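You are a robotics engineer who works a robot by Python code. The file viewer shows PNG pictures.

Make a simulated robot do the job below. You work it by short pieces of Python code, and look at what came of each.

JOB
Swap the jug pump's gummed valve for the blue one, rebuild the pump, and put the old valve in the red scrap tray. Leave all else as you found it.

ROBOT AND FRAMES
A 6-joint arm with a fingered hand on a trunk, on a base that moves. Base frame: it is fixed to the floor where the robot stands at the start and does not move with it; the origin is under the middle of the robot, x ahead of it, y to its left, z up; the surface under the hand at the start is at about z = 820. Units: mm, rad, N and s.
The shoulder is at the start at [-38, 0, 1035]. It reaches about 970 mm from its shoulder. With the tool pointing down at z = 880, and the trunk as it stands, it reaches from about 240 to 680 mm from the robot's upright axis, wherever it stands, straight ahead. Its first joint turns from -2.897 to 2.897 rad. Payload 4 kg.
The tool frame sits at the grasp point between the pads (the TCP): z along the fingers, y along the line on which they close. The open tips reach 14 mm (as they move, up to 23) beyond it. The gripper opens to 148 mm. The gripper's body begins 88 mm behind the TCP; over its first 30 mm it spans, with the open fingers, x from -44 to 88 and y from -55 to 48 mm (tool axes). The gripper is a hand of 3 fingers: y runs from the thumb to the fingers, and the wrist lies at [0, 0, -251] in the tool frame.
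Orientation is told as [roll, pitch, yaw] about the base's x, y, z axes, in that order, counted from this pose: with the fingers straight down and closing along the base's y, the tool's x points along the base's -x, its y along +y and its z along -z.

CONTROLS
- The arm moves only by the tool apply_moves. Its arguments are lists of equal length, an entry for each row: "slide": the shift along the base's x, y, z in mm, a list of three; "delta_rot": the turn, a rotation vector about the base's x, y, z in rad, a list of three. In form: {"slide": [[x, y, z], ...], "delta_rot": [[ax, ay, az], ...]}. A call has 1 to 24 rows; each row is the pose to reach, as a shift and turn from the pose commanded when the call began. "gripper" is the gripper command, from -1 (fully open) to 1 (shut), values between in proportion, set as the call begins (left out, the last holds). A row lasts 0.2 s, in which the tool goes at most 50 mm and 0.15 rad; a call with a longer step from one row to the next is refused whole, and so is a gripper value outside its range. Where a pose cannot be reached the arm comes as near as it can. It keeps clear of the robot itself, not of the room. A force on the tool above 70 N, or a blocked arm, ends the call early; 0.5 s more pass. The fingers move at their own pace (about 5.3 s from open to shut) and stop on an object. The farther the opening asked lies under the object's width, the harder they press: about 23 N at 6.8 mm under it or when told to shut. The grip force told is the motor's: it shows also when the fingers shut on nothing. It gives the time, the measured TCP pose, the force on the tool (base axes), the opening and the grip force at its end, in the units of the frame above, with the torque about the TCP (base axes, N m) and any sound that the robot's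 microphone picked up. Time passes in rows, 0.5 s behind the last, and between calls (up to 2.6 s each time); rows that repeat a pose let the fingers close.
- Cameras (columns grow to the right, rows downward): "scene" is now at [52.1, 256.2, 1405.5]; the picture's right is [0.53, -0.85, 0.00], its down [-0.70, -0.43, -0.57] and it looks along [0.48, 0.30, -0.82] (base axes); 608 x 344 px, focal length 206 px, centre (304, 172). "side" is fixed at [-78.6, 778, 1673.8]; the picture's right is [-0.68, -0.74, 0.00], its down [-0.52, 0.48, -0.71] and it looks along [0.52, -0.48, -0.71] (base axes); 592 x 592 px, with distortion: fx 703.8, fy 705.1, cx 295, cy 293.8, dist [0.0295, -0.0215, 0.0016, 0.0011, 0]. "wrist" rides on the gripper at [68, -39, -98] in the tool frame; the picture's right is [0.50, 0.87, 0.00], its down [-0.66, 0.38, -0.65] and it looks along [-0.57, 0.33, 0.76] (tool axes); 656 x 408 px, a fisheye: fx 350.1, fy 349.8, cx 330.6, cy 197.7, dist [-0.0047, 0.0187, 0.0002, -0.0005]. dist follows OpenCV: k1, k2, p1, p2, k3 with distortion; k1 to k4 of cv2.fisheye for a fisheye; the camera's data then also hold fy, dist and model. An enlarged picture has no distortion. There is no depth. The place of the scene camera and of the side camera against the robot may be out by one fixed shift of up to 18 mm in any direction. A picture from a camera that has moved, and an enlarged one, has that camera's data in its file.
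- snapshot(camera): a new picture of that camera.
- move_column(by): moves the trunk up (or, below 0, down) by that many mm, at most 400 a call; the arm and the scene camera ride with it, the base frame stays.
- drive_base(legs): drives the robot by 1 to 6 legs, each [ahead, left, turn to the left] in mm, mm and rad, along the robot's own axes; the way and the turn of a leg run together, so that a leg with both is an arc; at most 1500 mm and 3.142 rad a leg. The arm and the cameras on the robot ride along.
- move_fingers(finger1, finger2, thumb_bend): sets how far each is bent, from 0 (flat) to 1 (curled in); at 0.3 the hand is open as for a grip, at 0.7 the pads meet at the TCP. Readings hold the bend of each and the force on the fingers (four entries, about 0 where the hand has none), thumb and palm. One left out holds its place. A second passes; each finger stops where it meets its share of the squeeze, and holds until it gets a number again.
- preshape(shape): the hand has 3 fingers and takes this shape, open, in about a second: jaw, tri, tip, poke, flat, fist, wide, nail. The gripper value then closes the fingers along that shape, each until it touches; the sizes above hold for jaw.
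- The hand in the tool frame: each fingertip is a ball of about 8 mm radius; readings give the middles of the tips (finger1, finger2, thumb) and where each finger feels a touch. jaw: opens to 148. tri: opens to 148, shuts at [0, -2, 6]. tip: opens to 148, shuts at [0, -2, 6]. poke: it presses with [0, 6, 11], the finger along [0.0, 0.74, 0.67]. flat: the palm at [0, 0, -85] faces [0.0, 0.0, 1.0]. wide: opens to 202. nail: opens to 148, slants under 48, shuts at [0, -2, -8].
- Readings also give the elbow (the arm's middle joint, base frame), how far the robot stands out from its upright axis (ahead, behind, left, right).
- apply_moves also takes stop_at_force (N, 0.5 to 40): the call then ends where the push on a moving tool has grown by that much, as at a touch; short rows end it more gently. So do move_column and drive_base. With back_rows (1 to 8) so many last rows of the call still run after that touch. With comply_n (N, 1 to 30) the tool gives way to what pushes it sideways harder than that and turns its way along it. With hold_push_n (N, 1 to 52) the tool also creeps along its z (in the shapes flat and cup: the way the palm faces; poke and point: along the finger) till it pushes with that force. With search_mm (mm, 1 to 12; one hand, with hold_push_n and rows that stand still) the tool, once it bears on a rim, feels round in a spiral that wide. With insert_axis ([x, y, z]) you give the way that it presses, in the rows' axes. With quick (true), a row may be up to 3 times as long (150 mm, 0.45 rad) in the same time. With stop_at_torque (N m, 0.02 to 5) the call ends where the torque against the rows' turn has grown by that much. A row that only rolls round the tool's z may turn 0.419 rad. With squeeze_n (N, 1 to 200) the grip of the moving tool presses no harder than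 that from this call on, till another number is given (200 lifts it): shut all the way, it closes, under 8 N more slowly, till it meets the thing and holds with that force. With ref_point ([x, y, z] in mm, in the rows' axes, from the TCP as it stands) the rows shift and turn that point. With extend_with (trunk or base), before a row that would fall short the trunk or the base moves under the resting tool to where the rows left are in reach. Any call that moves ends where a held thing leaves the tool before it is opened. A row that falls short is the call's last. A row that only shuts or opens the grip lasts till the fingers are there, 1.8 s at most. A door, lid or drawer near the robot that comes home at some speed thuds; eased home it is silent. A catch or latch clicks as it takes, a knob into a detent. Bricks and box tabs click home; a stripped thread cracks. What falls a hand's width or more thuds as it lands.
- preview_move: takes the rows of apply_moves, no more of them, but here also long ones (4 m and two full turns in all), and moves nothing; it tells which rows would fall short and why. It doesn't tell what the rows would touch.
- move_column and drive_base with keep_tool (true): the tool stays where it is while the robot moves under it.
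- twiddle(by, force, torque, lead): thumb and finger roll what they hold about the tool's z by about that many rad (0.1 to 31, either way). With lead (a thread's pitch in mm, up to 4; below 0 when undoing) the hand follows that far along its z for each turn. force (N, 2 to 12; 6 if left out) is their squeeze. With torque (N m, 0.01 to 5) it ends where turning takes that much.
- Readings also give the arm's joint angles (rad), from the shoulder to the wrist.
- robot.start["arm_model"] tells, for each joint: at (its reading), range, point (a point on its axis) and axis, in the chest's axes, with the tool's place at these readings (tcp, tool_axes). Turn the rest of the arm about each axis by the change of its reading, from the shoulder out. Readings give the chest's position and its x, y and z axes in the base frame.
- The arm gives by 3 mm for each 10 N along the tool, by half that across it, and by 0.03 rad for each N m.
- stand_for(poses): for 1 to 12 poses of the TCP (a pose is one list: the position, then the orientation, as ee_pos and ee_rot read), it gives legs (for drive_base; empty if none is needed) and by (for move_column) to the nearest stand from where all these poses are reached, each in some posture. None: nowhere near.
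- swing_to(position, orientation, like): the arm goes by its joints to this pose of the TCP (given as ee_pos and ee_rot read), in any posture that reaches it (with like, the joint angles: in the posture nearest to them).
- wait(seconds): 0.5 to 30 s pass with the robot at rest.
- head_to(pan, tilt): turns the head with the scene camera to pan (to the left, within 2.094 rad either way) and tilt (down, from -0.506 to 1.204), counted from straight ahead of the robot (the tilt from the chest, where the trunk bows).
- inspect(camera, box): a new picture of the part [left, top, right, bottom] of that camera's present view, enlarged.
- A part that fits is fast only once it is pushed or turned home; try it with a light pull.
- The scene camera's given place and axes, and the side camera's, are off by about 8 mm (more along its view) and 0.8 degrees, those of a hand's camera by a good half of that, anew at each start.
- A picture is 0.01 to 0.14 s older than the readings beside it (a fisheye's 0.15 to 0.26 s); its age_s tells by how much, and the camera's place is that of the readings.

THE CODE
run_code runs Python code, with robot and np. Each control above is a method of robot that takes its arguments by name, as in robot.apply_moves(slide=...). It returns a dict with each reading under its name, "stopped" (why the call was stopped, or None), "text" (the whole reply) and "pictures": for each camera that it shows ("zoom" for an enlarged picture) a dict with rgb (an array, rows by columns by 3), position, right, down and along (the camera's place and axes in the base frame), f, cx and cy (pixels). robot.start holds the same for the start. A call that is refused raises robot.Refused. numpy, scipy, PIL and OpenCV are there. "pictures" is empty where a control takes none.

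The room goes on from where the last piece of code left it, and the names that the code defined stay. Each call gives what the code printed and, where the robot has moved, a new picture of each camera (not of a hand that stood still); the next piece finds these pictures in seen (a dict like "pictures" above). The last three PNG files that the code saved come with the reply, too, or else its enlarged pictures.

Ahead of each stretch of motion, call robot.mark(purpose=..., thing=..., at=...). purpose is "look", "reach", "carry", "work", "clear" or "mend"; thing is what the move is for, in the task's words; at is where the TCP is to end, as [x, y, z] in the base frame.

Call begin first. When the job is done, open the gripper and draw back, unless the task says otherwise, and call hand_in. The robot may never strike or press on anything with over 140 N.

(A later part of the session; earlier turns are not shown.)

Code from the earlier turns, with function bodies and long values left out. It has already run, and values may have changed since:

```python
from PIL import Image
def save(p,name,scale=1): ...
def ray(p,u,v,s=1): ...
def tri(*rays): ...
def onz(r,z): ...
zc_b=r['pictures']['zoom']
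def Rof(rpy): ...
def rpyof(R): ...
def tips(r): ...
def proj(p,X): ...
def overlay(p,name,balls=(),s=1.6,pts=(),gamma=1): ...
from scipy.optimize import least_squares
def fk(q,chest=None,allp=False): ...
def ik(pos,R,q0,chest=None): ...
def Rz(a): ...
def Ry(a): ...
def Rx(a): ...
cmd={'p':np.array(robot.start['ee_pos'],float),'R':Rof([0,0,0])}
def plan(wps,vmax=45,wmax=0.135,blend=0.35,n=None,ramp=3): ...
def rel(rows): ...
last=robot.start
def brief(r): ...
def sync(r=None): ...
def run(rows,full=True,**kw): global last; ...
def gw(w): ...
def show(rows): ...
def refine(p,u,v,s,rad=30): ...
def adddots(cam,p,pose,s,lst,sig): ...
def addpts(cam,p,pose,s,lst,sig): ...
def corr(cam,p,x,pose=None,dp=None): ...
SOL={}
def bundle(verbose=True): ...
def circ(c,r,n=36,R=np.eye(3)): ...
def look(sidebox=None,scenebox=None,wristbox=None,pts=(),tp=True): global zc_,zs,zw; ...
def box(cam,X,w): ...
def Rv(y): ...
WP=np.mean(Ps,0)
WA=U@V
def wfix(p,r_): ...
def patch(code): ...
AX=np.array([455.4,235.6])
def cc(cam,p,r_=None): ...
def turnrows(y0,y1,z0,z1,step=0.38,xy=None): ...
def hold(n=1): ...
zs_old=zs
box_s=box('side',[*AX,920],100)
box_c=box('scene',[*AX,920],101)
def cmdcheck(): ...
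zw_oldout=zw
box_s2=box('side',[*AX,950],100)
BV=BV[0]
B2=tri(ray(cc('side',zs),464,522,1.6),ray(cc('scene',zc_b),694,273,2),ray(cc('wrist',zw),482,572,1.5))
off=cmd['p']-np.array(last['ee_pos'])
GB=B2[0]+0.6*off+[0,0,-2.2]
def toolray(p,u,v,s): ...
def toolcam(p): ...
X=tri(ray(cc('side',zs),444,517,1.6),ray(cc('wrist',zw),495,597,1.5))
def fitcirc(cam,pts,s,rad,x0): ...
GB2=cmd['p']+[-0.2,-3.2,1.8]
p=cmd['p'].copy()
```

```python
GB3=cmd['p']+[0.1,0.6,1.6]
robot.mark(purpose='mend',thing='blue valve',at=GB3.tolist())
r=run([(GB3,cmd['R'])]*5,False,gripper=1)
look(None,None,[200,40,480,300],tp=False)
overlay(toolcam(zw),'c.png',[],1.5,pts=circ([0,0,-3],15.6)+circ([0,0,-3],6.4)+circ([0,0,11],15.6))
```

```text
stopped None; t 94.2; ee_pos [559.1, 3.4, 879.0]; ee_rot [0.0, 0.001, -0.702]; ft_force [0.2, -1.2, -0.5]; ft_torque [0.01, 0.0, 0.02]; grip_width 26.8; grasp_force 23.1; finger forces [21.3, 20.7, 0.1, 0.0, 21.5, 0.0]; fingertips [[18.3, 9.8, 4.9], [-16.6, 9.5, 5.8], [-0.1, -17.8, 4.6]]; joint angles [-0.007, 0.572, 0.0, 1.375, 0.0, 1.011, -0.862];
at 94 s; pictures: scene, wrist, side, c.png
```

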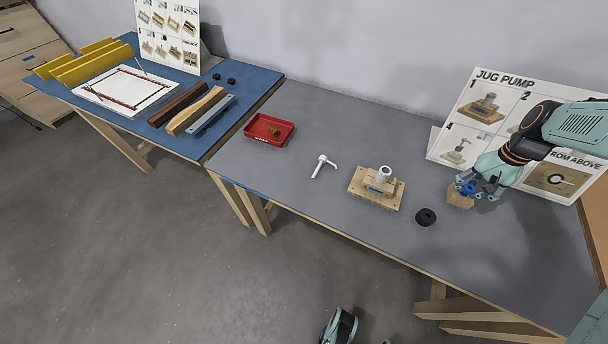

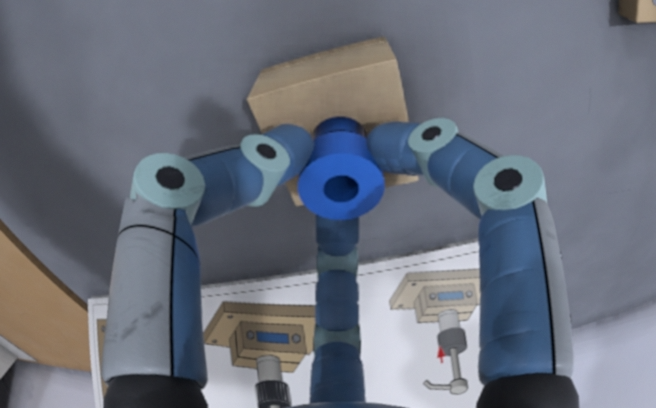

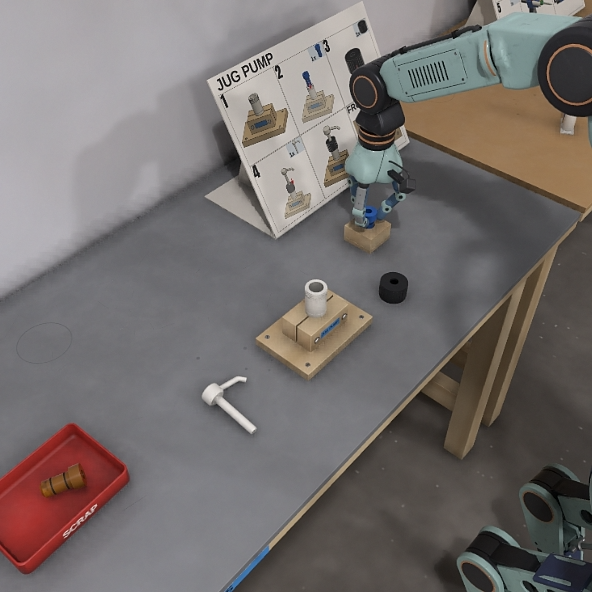

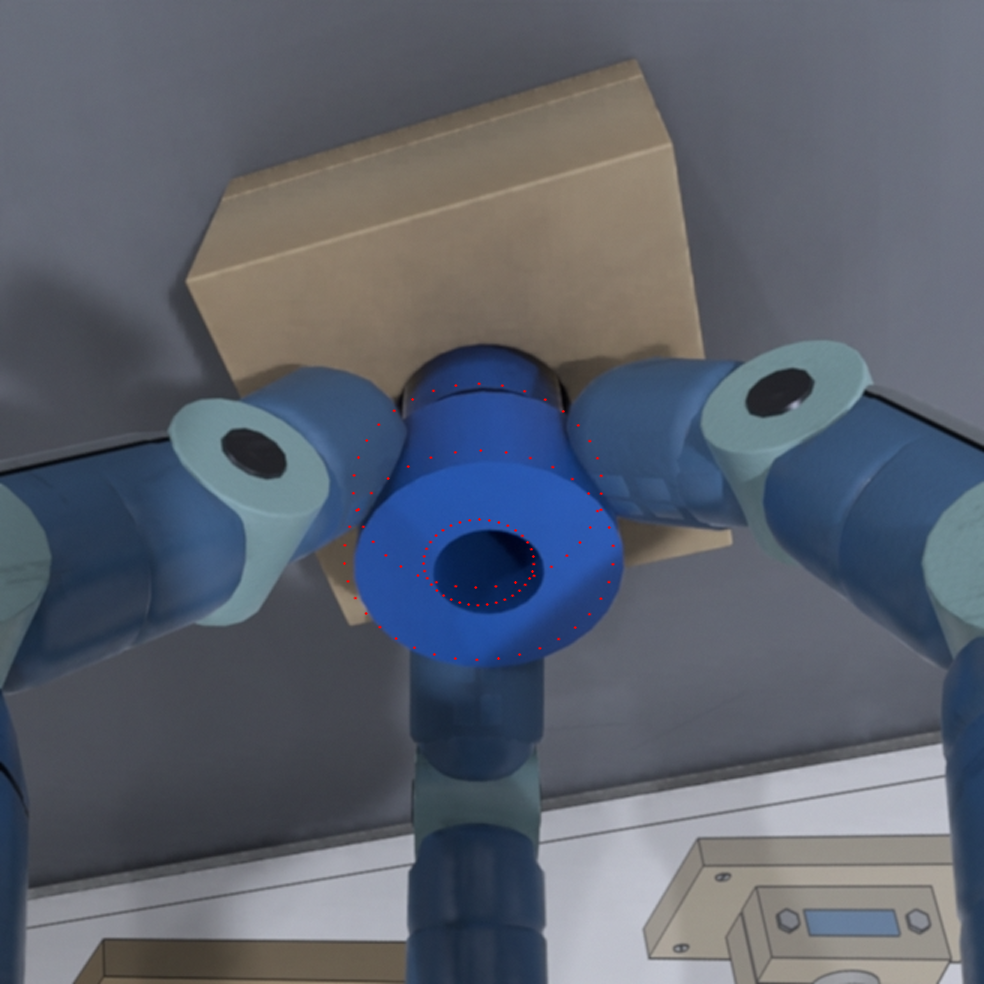

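```python
P=np.array([455.0,235.7,992.3])
robot.mark(purpose='carry',thing='blue valve',at=P.tolist())
p=cmd['p'].copy(); R_=cmd['R']
pre=[(p+[0,0,d],R_) for d in (3,9,18,30)]
keep=dict(cmd); cmd['p']=pre[-1][0]
rest=plan([(p+[0,0,130],R_),(P+[0,0,22],Rv(-0.5)),(P,Rv(-0.5))],vmax=36,blend=0.7,ramp=2); cmd.update(keep)
r=run(pre+rest+[rest[-1]],False)
look(box_s2,box('scene',[*AX,950],101),[200,40,480,300],tp=False)
```

```text
stopped None; t 97.8; ee_pos [453.9, 236.6, 992.7]; ee_rot [-0.001, 0.002, -0.503]; ft_force [0.2, -1.2, -0.2]; ft_torque [0.0, -0.02, -0.03]; grip_width 26.8; grasp_force 22.8; finger forces [21.2, 20.6, 0.0, 0.0, 21.3, 0.0]; fingertips [[18.3, 9.8, 4.9], [-16.6, 9.5, 5.8], [-0.1, -17.8, 4.6]]; joint angles [-0.487, 0.337, 0.0, 1.473, -0.093, 1.171, -0.552];
at 98 s; pictures: scene, wrist, side, a.png, b.png, c.png
```

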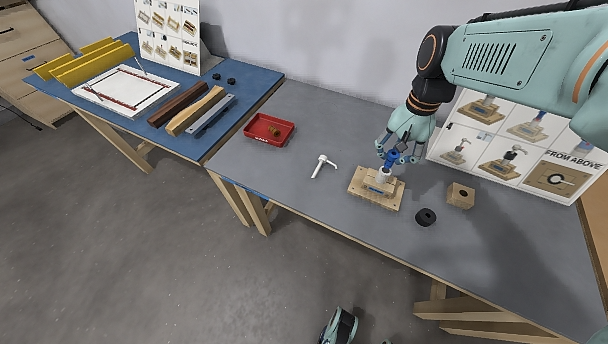

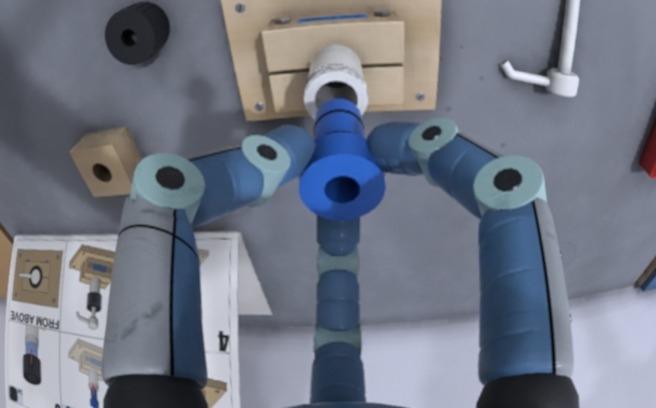

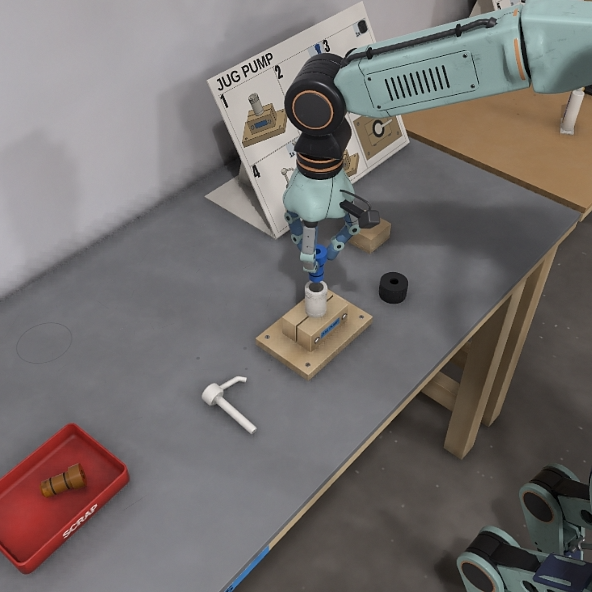

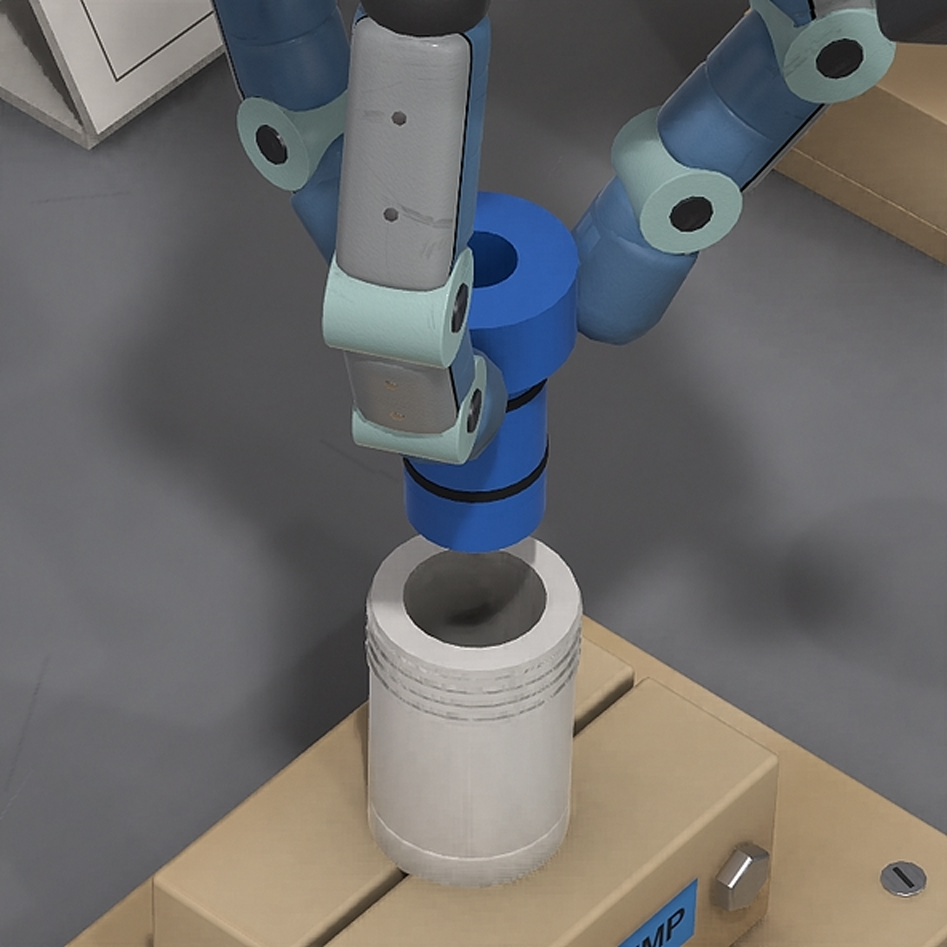

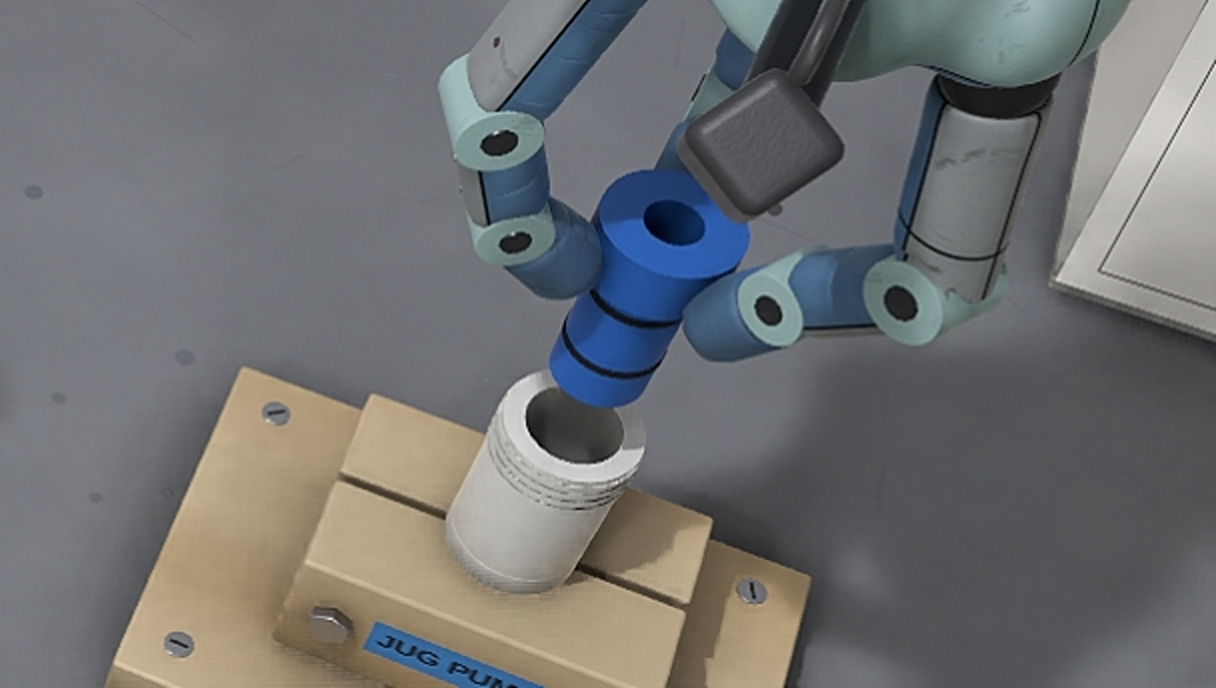

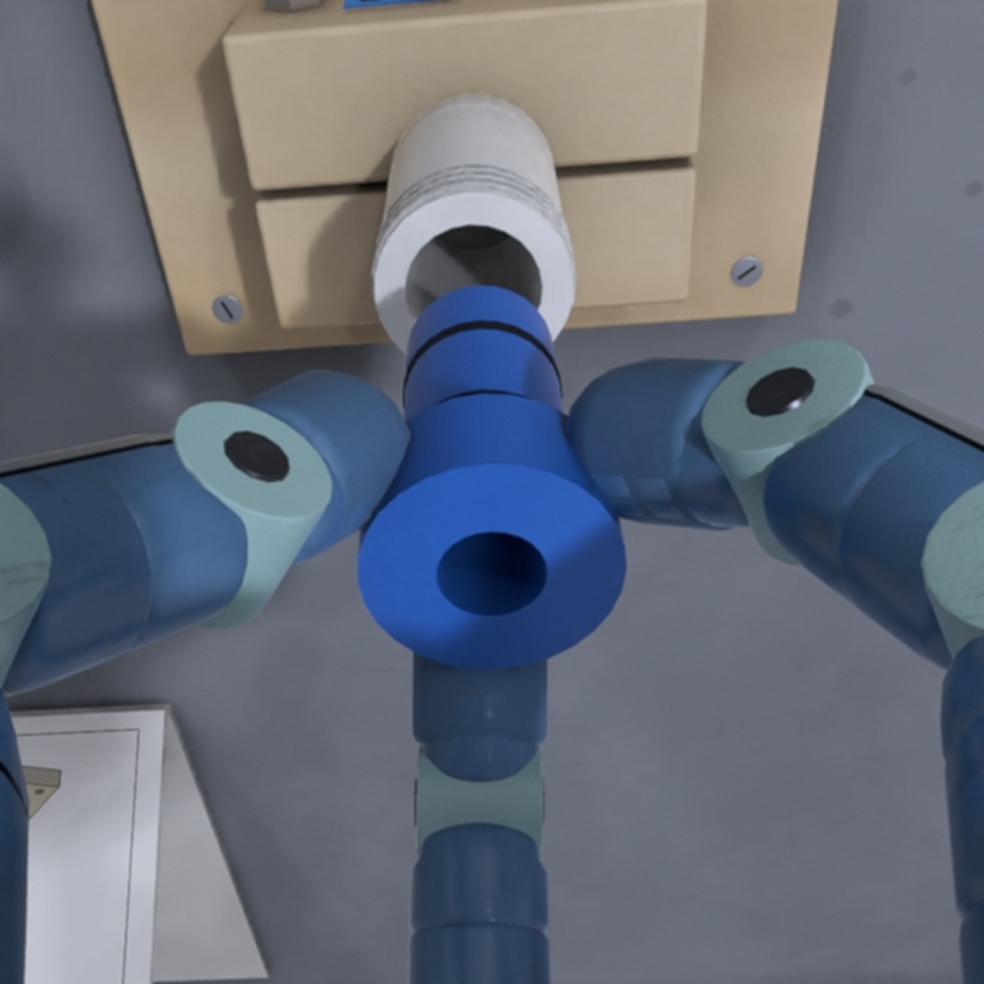

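```python
Cs,Cc=cc('side',zs),cc('scene',zc_)
bore=tri(ray(Cs,474.5,596,1.6),ray(Cc,574,424,2)); tipv=tri(ray(Cs,475,504,1.6),ray(Cc,597,368,2)); topv=tri(ray(Cs,476,259,1.6),ray(Cc,674,222,2))
print(bore,tipv,topv)
overlay(Cs,'a.png',[],1.6,pts=circ(bore[0],11.4)+circ(tipv[0],11)); overlay(Cc,'b.png',[],2,pts=circ(bore[0],11.4)+circ(tipv[0],11))
```

```text
(array([454.8, 235.9, 924.1]), [0.0, 0.0]) (array([453.7, 237.5, 946.4]), [0.1, 0.1]) (array([454.2, 238.1, 997.6]), [0.0, 0.0])
at 98 s; pictures: a.png, b.png
```

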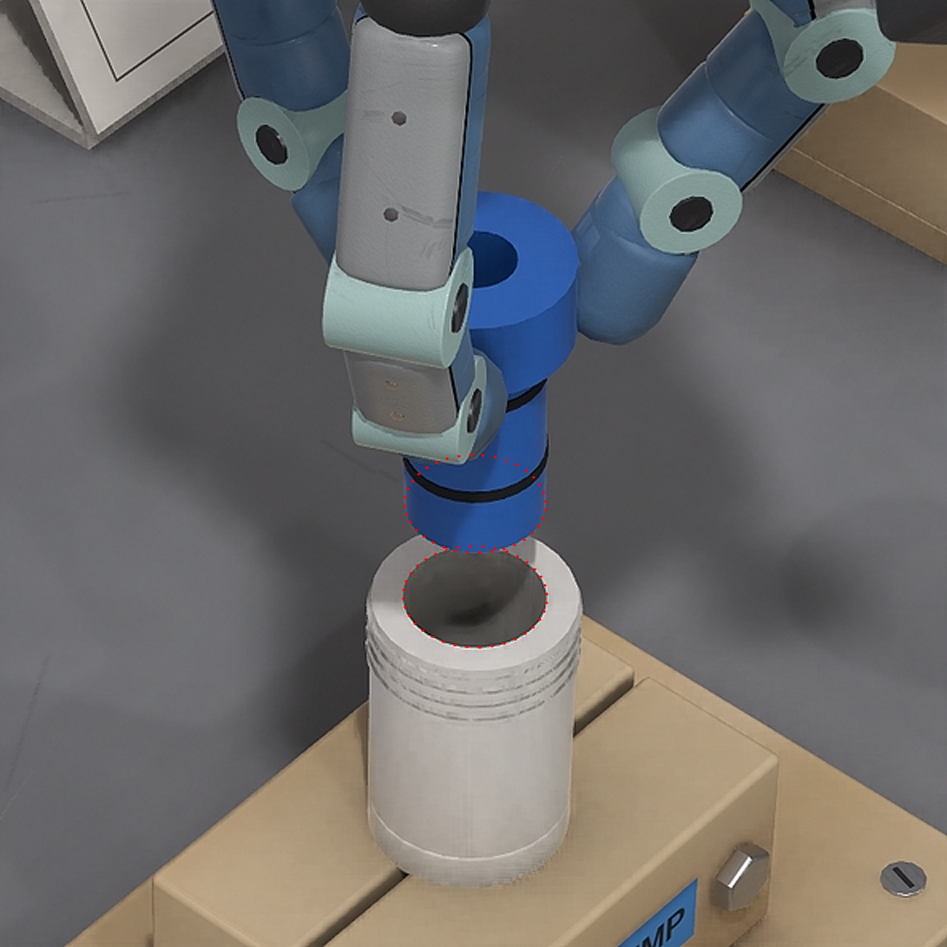

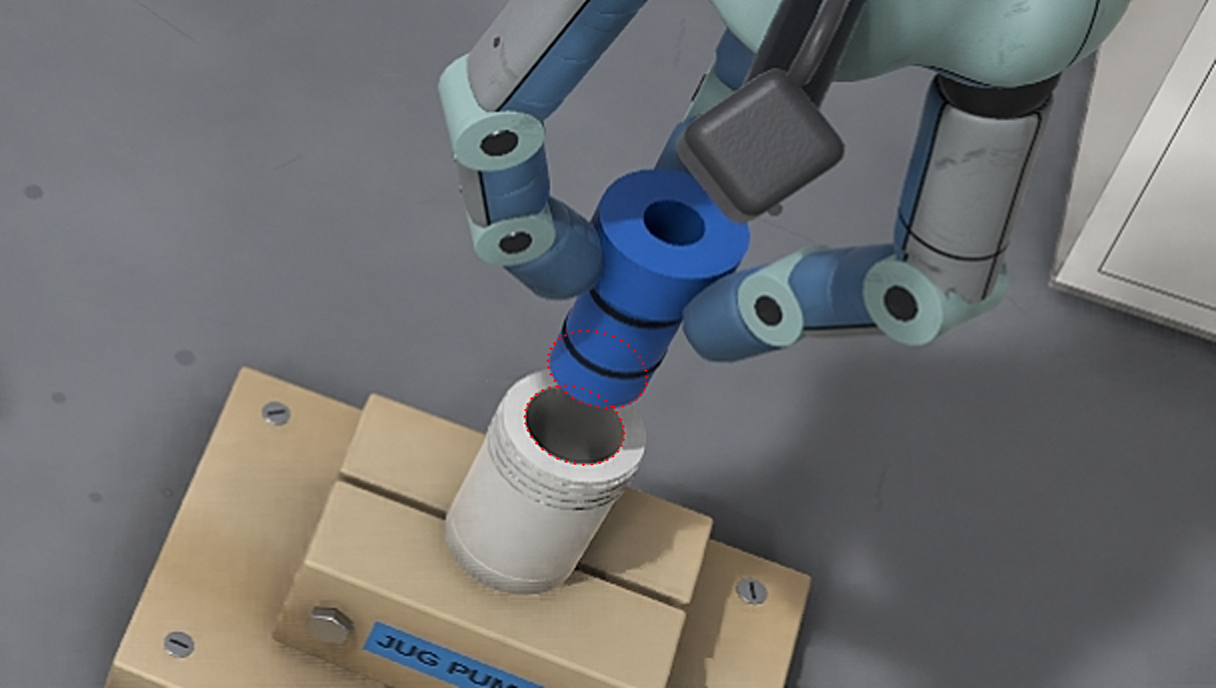

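```python
p=cmd['p'].copy(); P=p+[1.1,-1.6,-19]
robot.mark(purpose='carry',thing='blue valve',at=P.tolist())
r=run(plan([(P,None)],vmax=8,ramp=2),False)
look(box_s2,box('scene',[*AX,950],101),None,tp=False)
tp=bore[0]+[0,0,3.3]
overlay(cc('side',zs),'a.png',[],1.6,pts=circ(tp,11)+circ(tp+[.5,.6,51.2],6.4)); overlay(cc('scene',zc_),'b.png',[],2,pts=circ(tp,11)+circ(tp+[.5,.6,51.2],6.4))
```

```text
stopped None; t 99.0; ee_pos [454.8, 234.6, 975.1]; ee_rot [0.001, 0.002, -0.503]; ft_force [-1.3, 0.3, -0.1]; ft_torque [0.01, 0.0, -0.03]; grip_width 26.8; grasp_force 22.8; finger forces [21.3, 20.6, 0.1, 0.0, 21.2, 0.0]; fingertips [[18.3, 9.8, 4.9], [-16.6, 9.5, 5.8], [-0.1, -17.8, 4.6]]; joint angles [-0.48, 0.356, 0.0, 1.503, -0.093, 1.122, -0.555];
at 99 s; pictures: scene, wrist, side, a.png, b.png
```

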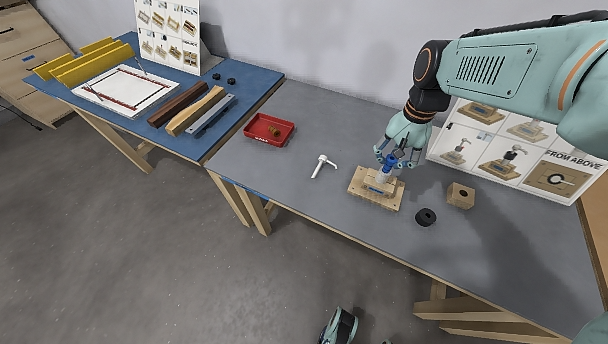

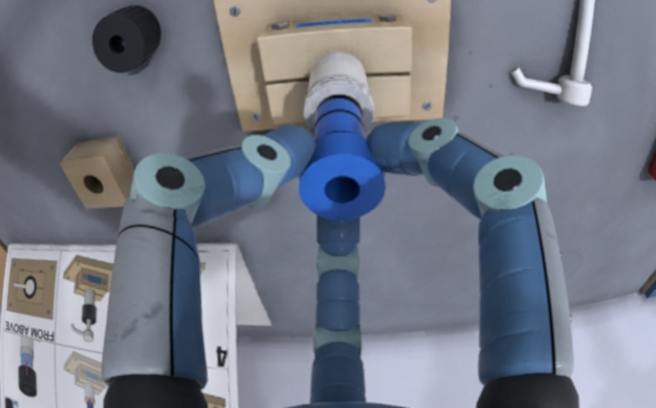

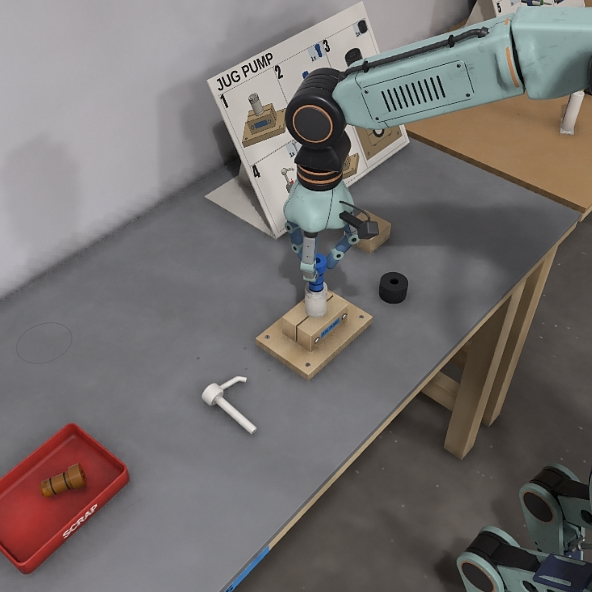

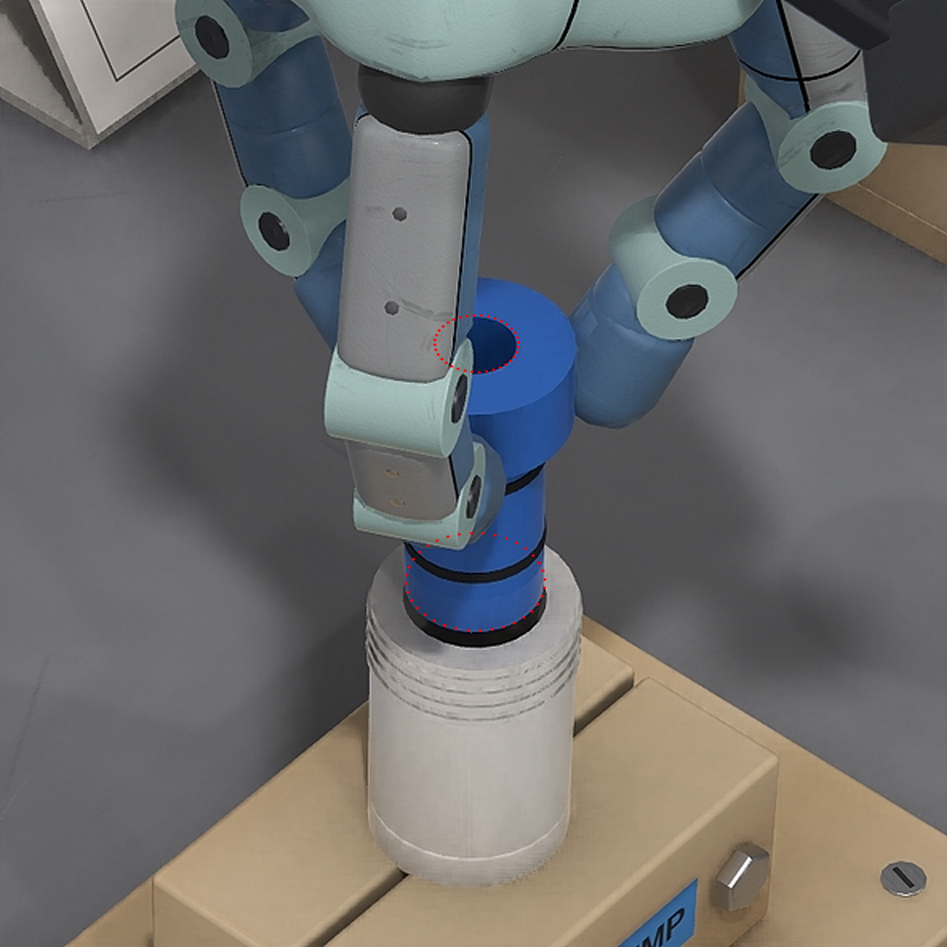

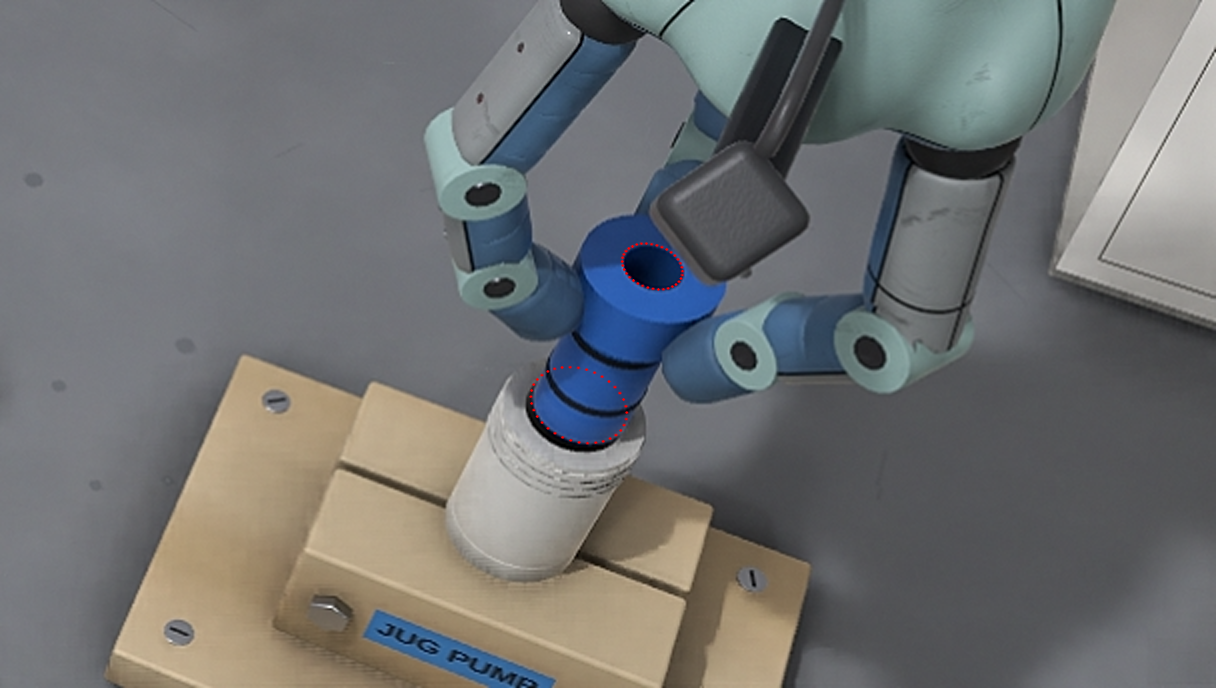

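```python
p=cmd['p'].copy(); pv0=p.copy()
robot.mark(purpose='work',thing='blue valve',at=(p+[0,0,-41]).tolist())
dz=[2,4,6,9,13,18,23,28,32,35,37.5,39.5,41,42.5,44]
r=run([(p+[-0.3*d/40,-0.4*d/40,-d],Rv(-0.5)) for d in dz],stop_at_force=9)
look(box_s,box_c,None,tp=False)
tp=np.array([454.2,235.7,938.1])
overlay(cc('side',zs),'a.png',[],1.6,pts=circ(tp,15.6)+circ(tp,6.4)); overlay(cc('scene',zc_),'b.png',[],2,pts=circ(tp,15.6)+circ(tp,6.4))
```

```text
t: 102.5
ee_pos: [454.1, 234.2, 936.8]
ee_rot: [0.003, 0.004, -0.503]
ft_force: [-1.3, 1.2, 3.3]
ft_torque: [0.07, 0.02, -0.04]
grip_width: 26.6
grasp_force: 23.2
shape: jaw
bend: [0.64, 0.64, 0.63]
finger forces: [24.9, 20.4, 0.0, 0.0, 21.6, 0.1]
fingertips: [[18.3, 9.8, 4.9], [-16.6, 9.5, 5.8], [-0.1, -17.8, 4.6]]
touch: [[14.6, 8.4, 5.7], [-13.0, 8.5, 5.1], [0.2, -13.3, 5.2]]
joint angles: [-0.473, 0.393, 0.0, 1.555, -0.094, 1.031, -0.555]
elbow: [177.5, 80.8, 1330.5]
joints allow a turn about the tool's z of: [3.491, -2.443]
trunk travel left (down, up): [-186.0, 131.0]
robot x, y, heading: [-0.1, -0.4, 0.001]
stands out: [517.0, 311.0, 388.0, 260.0]
chest position: [-67.7, -0.4, 1040.7]
chest axes: [[0.983, 0.0, -0.1835], [0.0, 1.0, -0.0001], [0.1835, 0.0001, 0.983]]
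head pan, tilt: [0.553, 0.965]
stopped in row 15: the force on the tool changed by as much as was asked; the commanded pose now lies on the row's line, as far along as the tool got
at 102 s; pictures: scene, wrist, side, a.png, b.png
```

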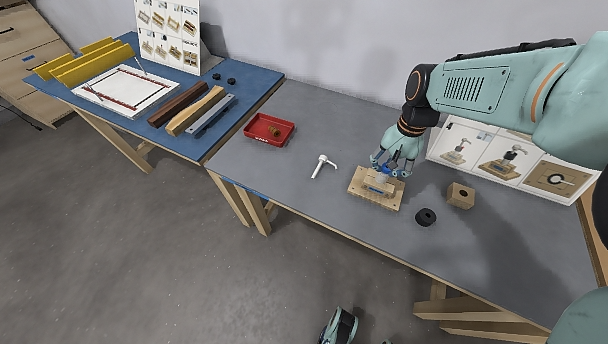

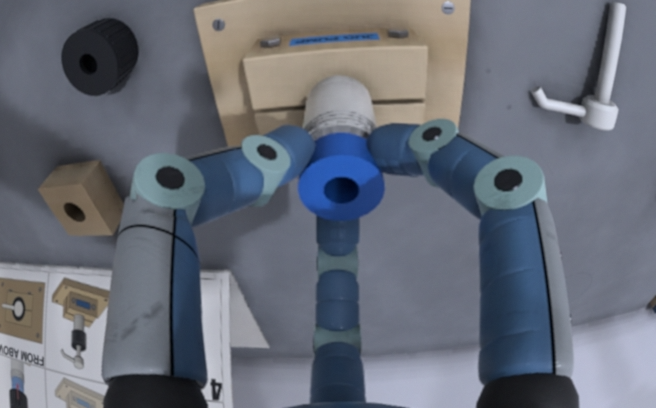

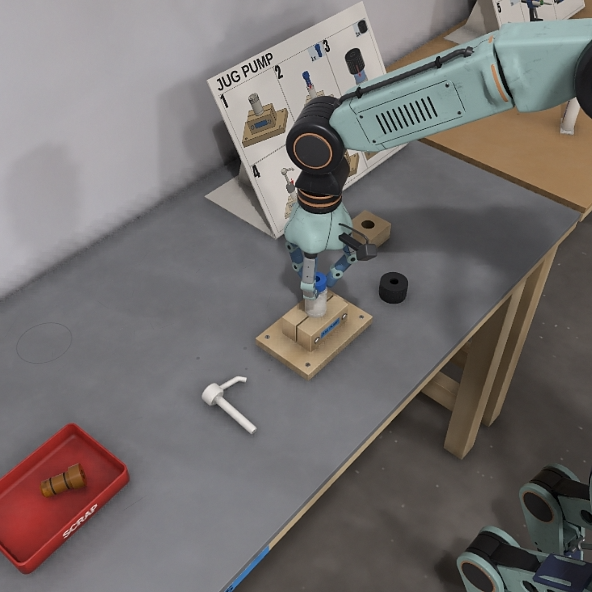

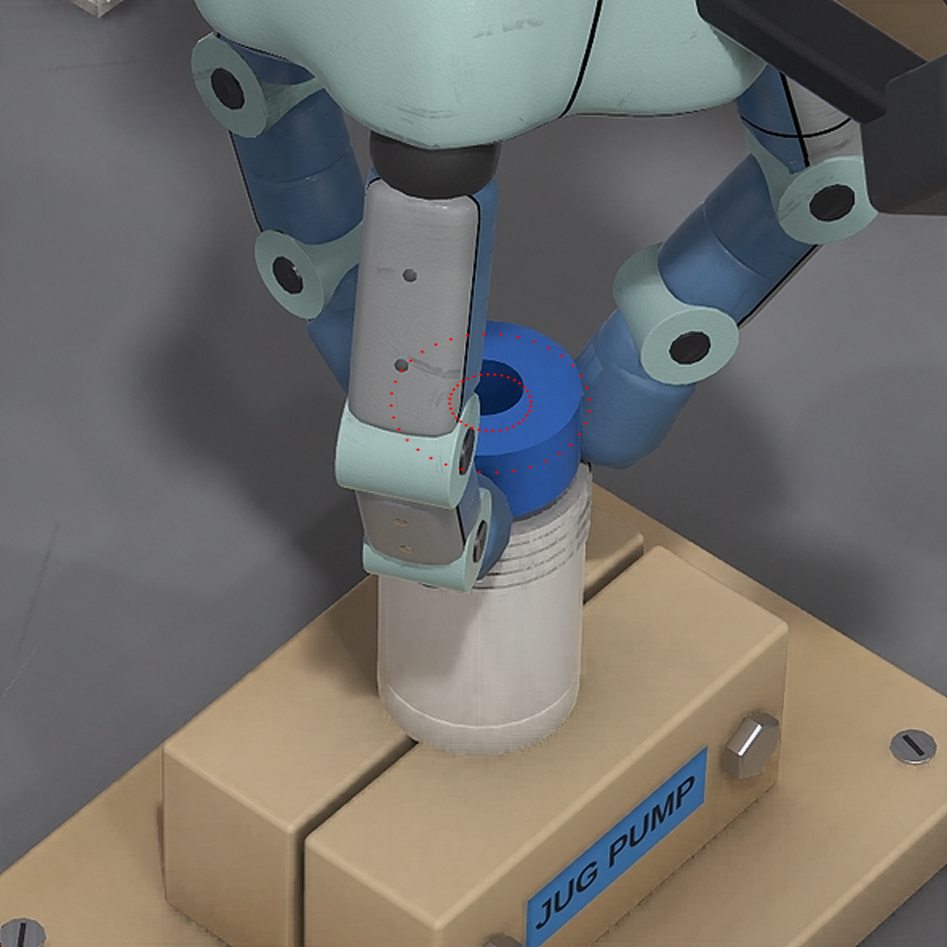

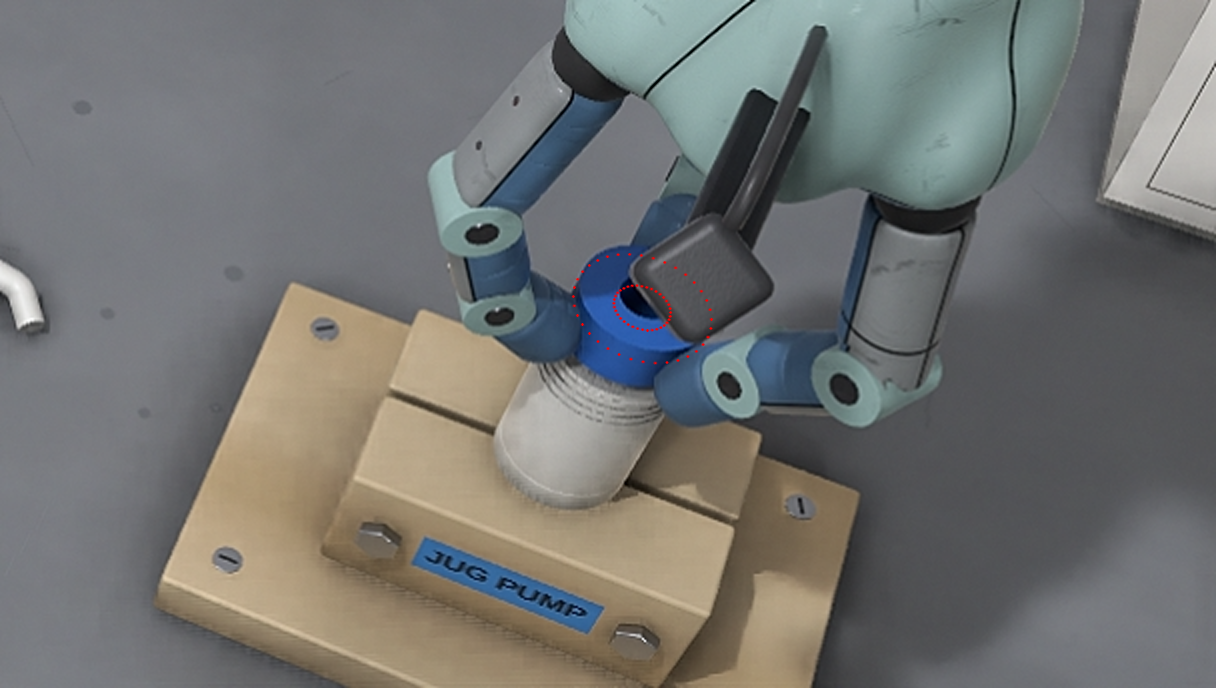

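```python
cmd['R']=Rv(-0.5); c=cmdcheck(); print(c)
cmd['p']=np.array([pv0[0]-0.3,pv0[1]-0.4,c[2]]); p=cmd['p'].copy()
robot.mark(purpose='work',thing='blue valve',at=(p+[0,0,-3]).tolist())
r=run([(p+[0,0,-d],Rv(-0.5)) for d in (2,4,5.5,7,8,9,9,9)],stop_at_force=26)
look(box_s,box_c,[200,40,480,300],tp=False)
tp=np.array([454.8,235.9,938.1])
overlay(cc('side',zs),'a.png',[],1.6,pts=circ(tp,15.6)+circ(tp,6.4)); overlay(cc('scene',zc_),'b.png',[],2,pts=circ(tp,15.6)+circ(tp,6.4))
```

```text
[455.6 234.6 935.1]
t: 104.2
ee_pos: [454.6, 235.0, 934.8]
ee_rot: [0.006, 0.004, -0.504]
ft_force: [-2.8, 2.9, 19.1]
mean force: [-2.34, 2.43, 20.1]
ft_torque: [0.16, 0.12, 0.01]
grip_width: 27.8
grasp_force: 23.1
shape: jaw
bend: [0.65, 0.64, 0.63]
finger forces: [37.0, 21.9, 0.0, 0.0, 25.1, 0.0]
fingertips: [[16.9, 10.4, 4.2], [-16.6, 9.5, 5.8], [-0.1, -17.8, 4.6]]
touch: [[13.5, 7.1, 6.7], [-13.2, 8.2, 4.6], [0.4, -13.8, 6.0]]
joint angles: [-0.471, 0.396, 0.0, 1.557, -0.087, 1.025, -0.559]
elbow: [183.3, 81.5, 1329.0]
joints allow a turn about the tool's z of: [3.491, -2.443]
trunk travel left (down, up): [-186.0, 131.0]
robot x, y, heading: [-0.1, -0.4, 0.001]
stands out: [517.0, 312.0, 387.0, 260.0]
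chest position: [-67.8, -0.3, 1040.1]
chest axes: [[0.9832, 0.0001, -0.1825], [0.0, 1.0, 0.0003], [0.1825, -0.0003, 0.9832]]
head pan, tilt: [0.553, 0.965]
at 104 s; pictures: scene, wrist, side, c.png, a.png, b.png
```

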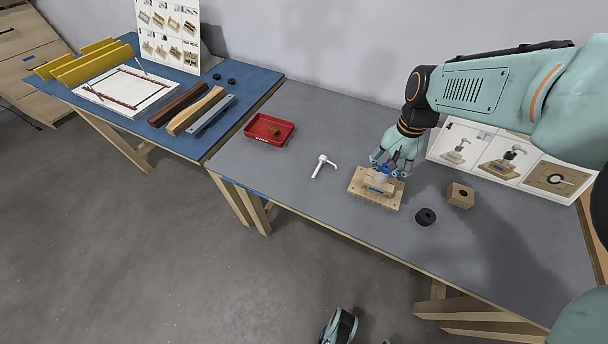

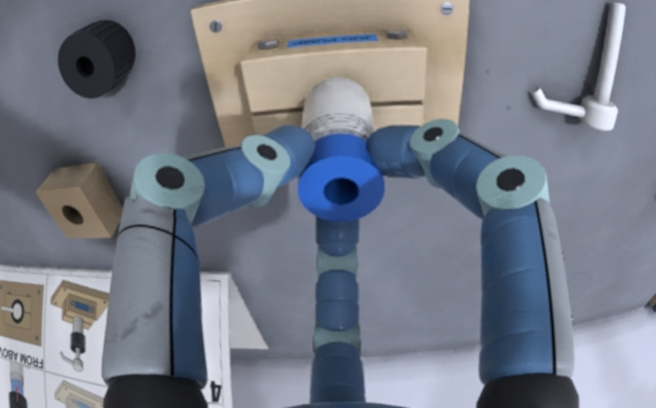

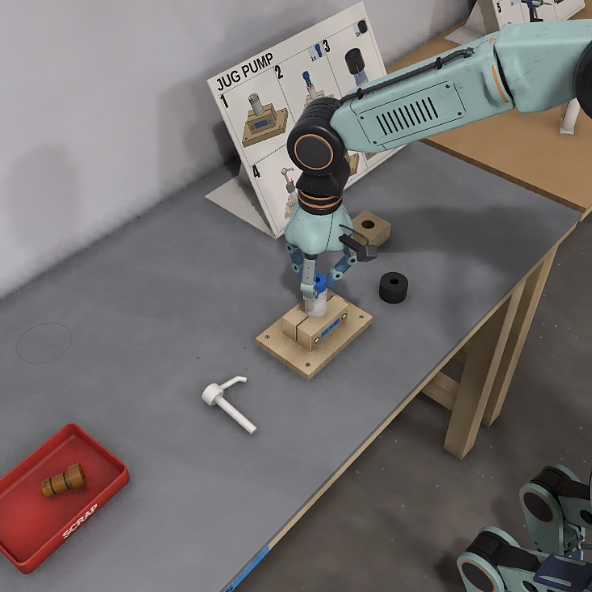

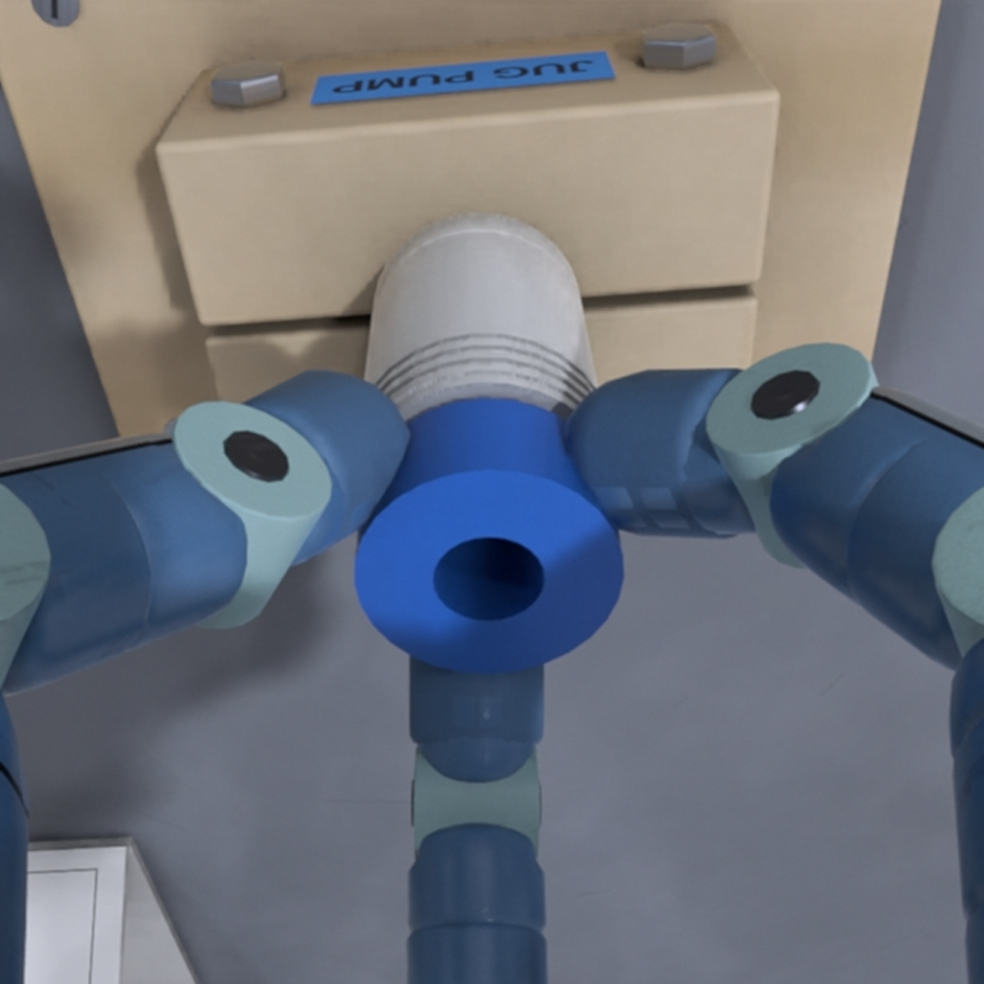

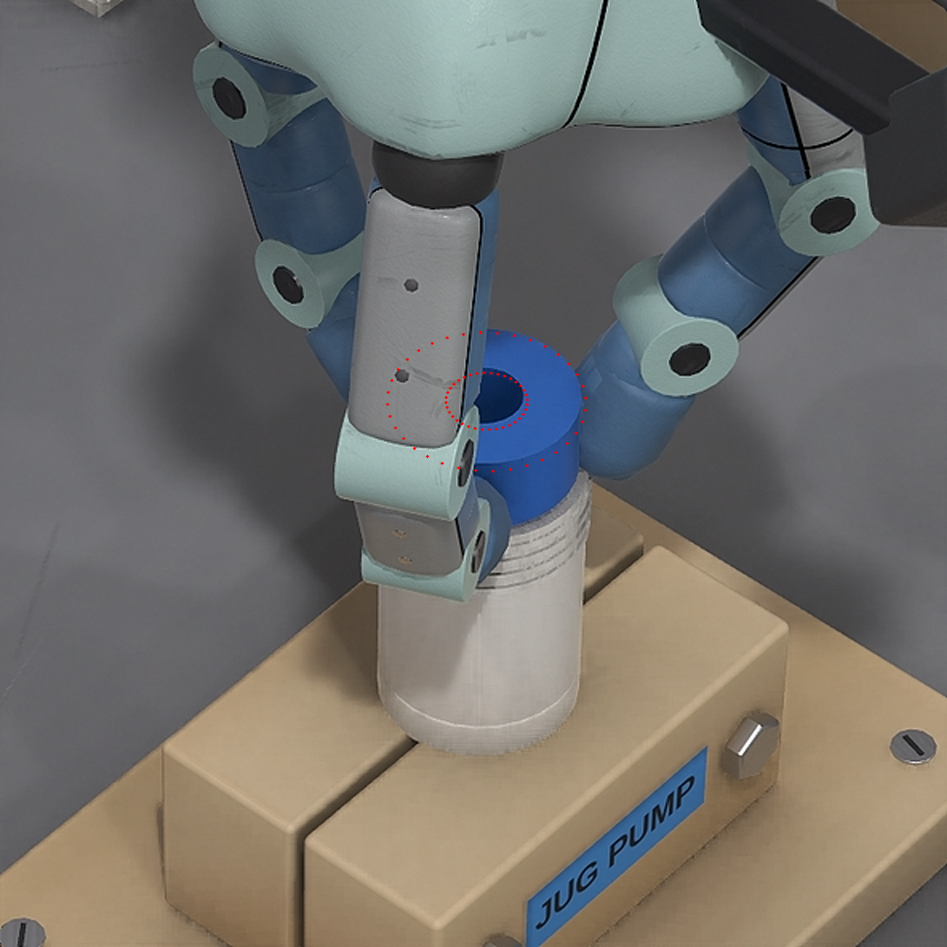

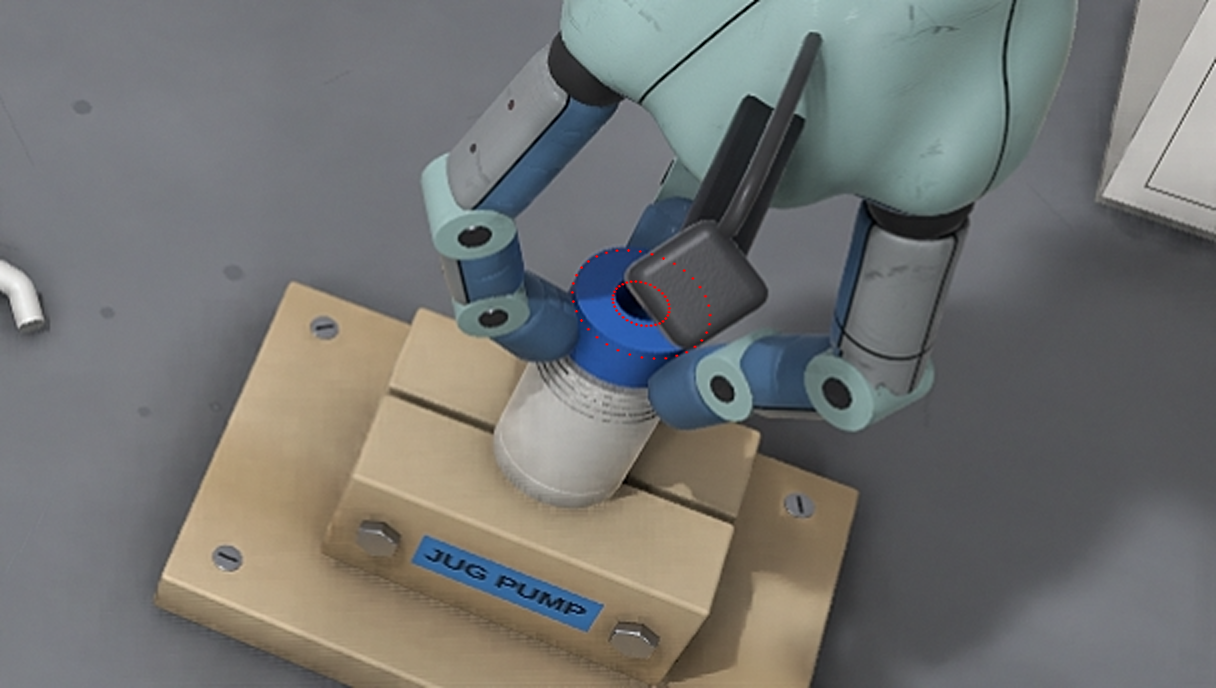

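```python
robot.mark(purpose='clear',thing='blue valve',at=(p+[0,0,2]).tolist())
r=run([(p+[0,0,d],Rv(-0.5)) for d in (-4,-1,0,1,2)],gripper=gw(62))
look(box_s,None,[200,40,480,300],tp=False)
a=np.asarray(zs_old['rgb'])[180:400,210:400]; b=np.asarray(zs['rgb'])[180:400,210:400]
Image.fromarray(np.hstack([a,b]).astype(np.uint8)).resize((1140,660),Image.LANCZOS).save('a.png')
```

```text
t: 105.5
ee_pos: [455.0, 233.0, 938.2]
ee_rot: [-0.002, 0.001, -0.501]
ft_force: [0.0, 0.5, -0.1]
ft_torque: [0.0, 0.02, 0.0]
grip_width: 64.1
grasp_force: 0.1
shape: jaw
bend: [0.53, 0.54, 0.52]
finger forces: [0.0, 0.0, 0.1, 0.0, 0.0, 0.1]
fingertips: [[34.1, 18.9, 6.2], [-32.3, 18.4, 4.6], [0.0, -38.9, 4.3]]
joint angles: [-0.473, 0.391, 0.0, 1.553, -0.096, 1.035, -0.553]
elbow: [179.3, 79.9, 1336.2]
joints allow a turn about the tool's z of: [3.491, -2.443]
trunk travel left (down, up): [-186.0, 131.0]
robot x, y, heading: [-0.1, -0.4, 0.001]
stands out: [529.0, 311.0, 388.0, 260.0]
chest position: [-67.3, 0.9, 1041.8]
chest axes: [[0.983, 0.0, -0.1837], [0.0, 1.0, 0.0], [0.1837, 0.0, 0.983]]
head pan, tilt: [0.553, 0.965]
at 106 s; pictures: scene, wrist, side, c.png, a.png
```

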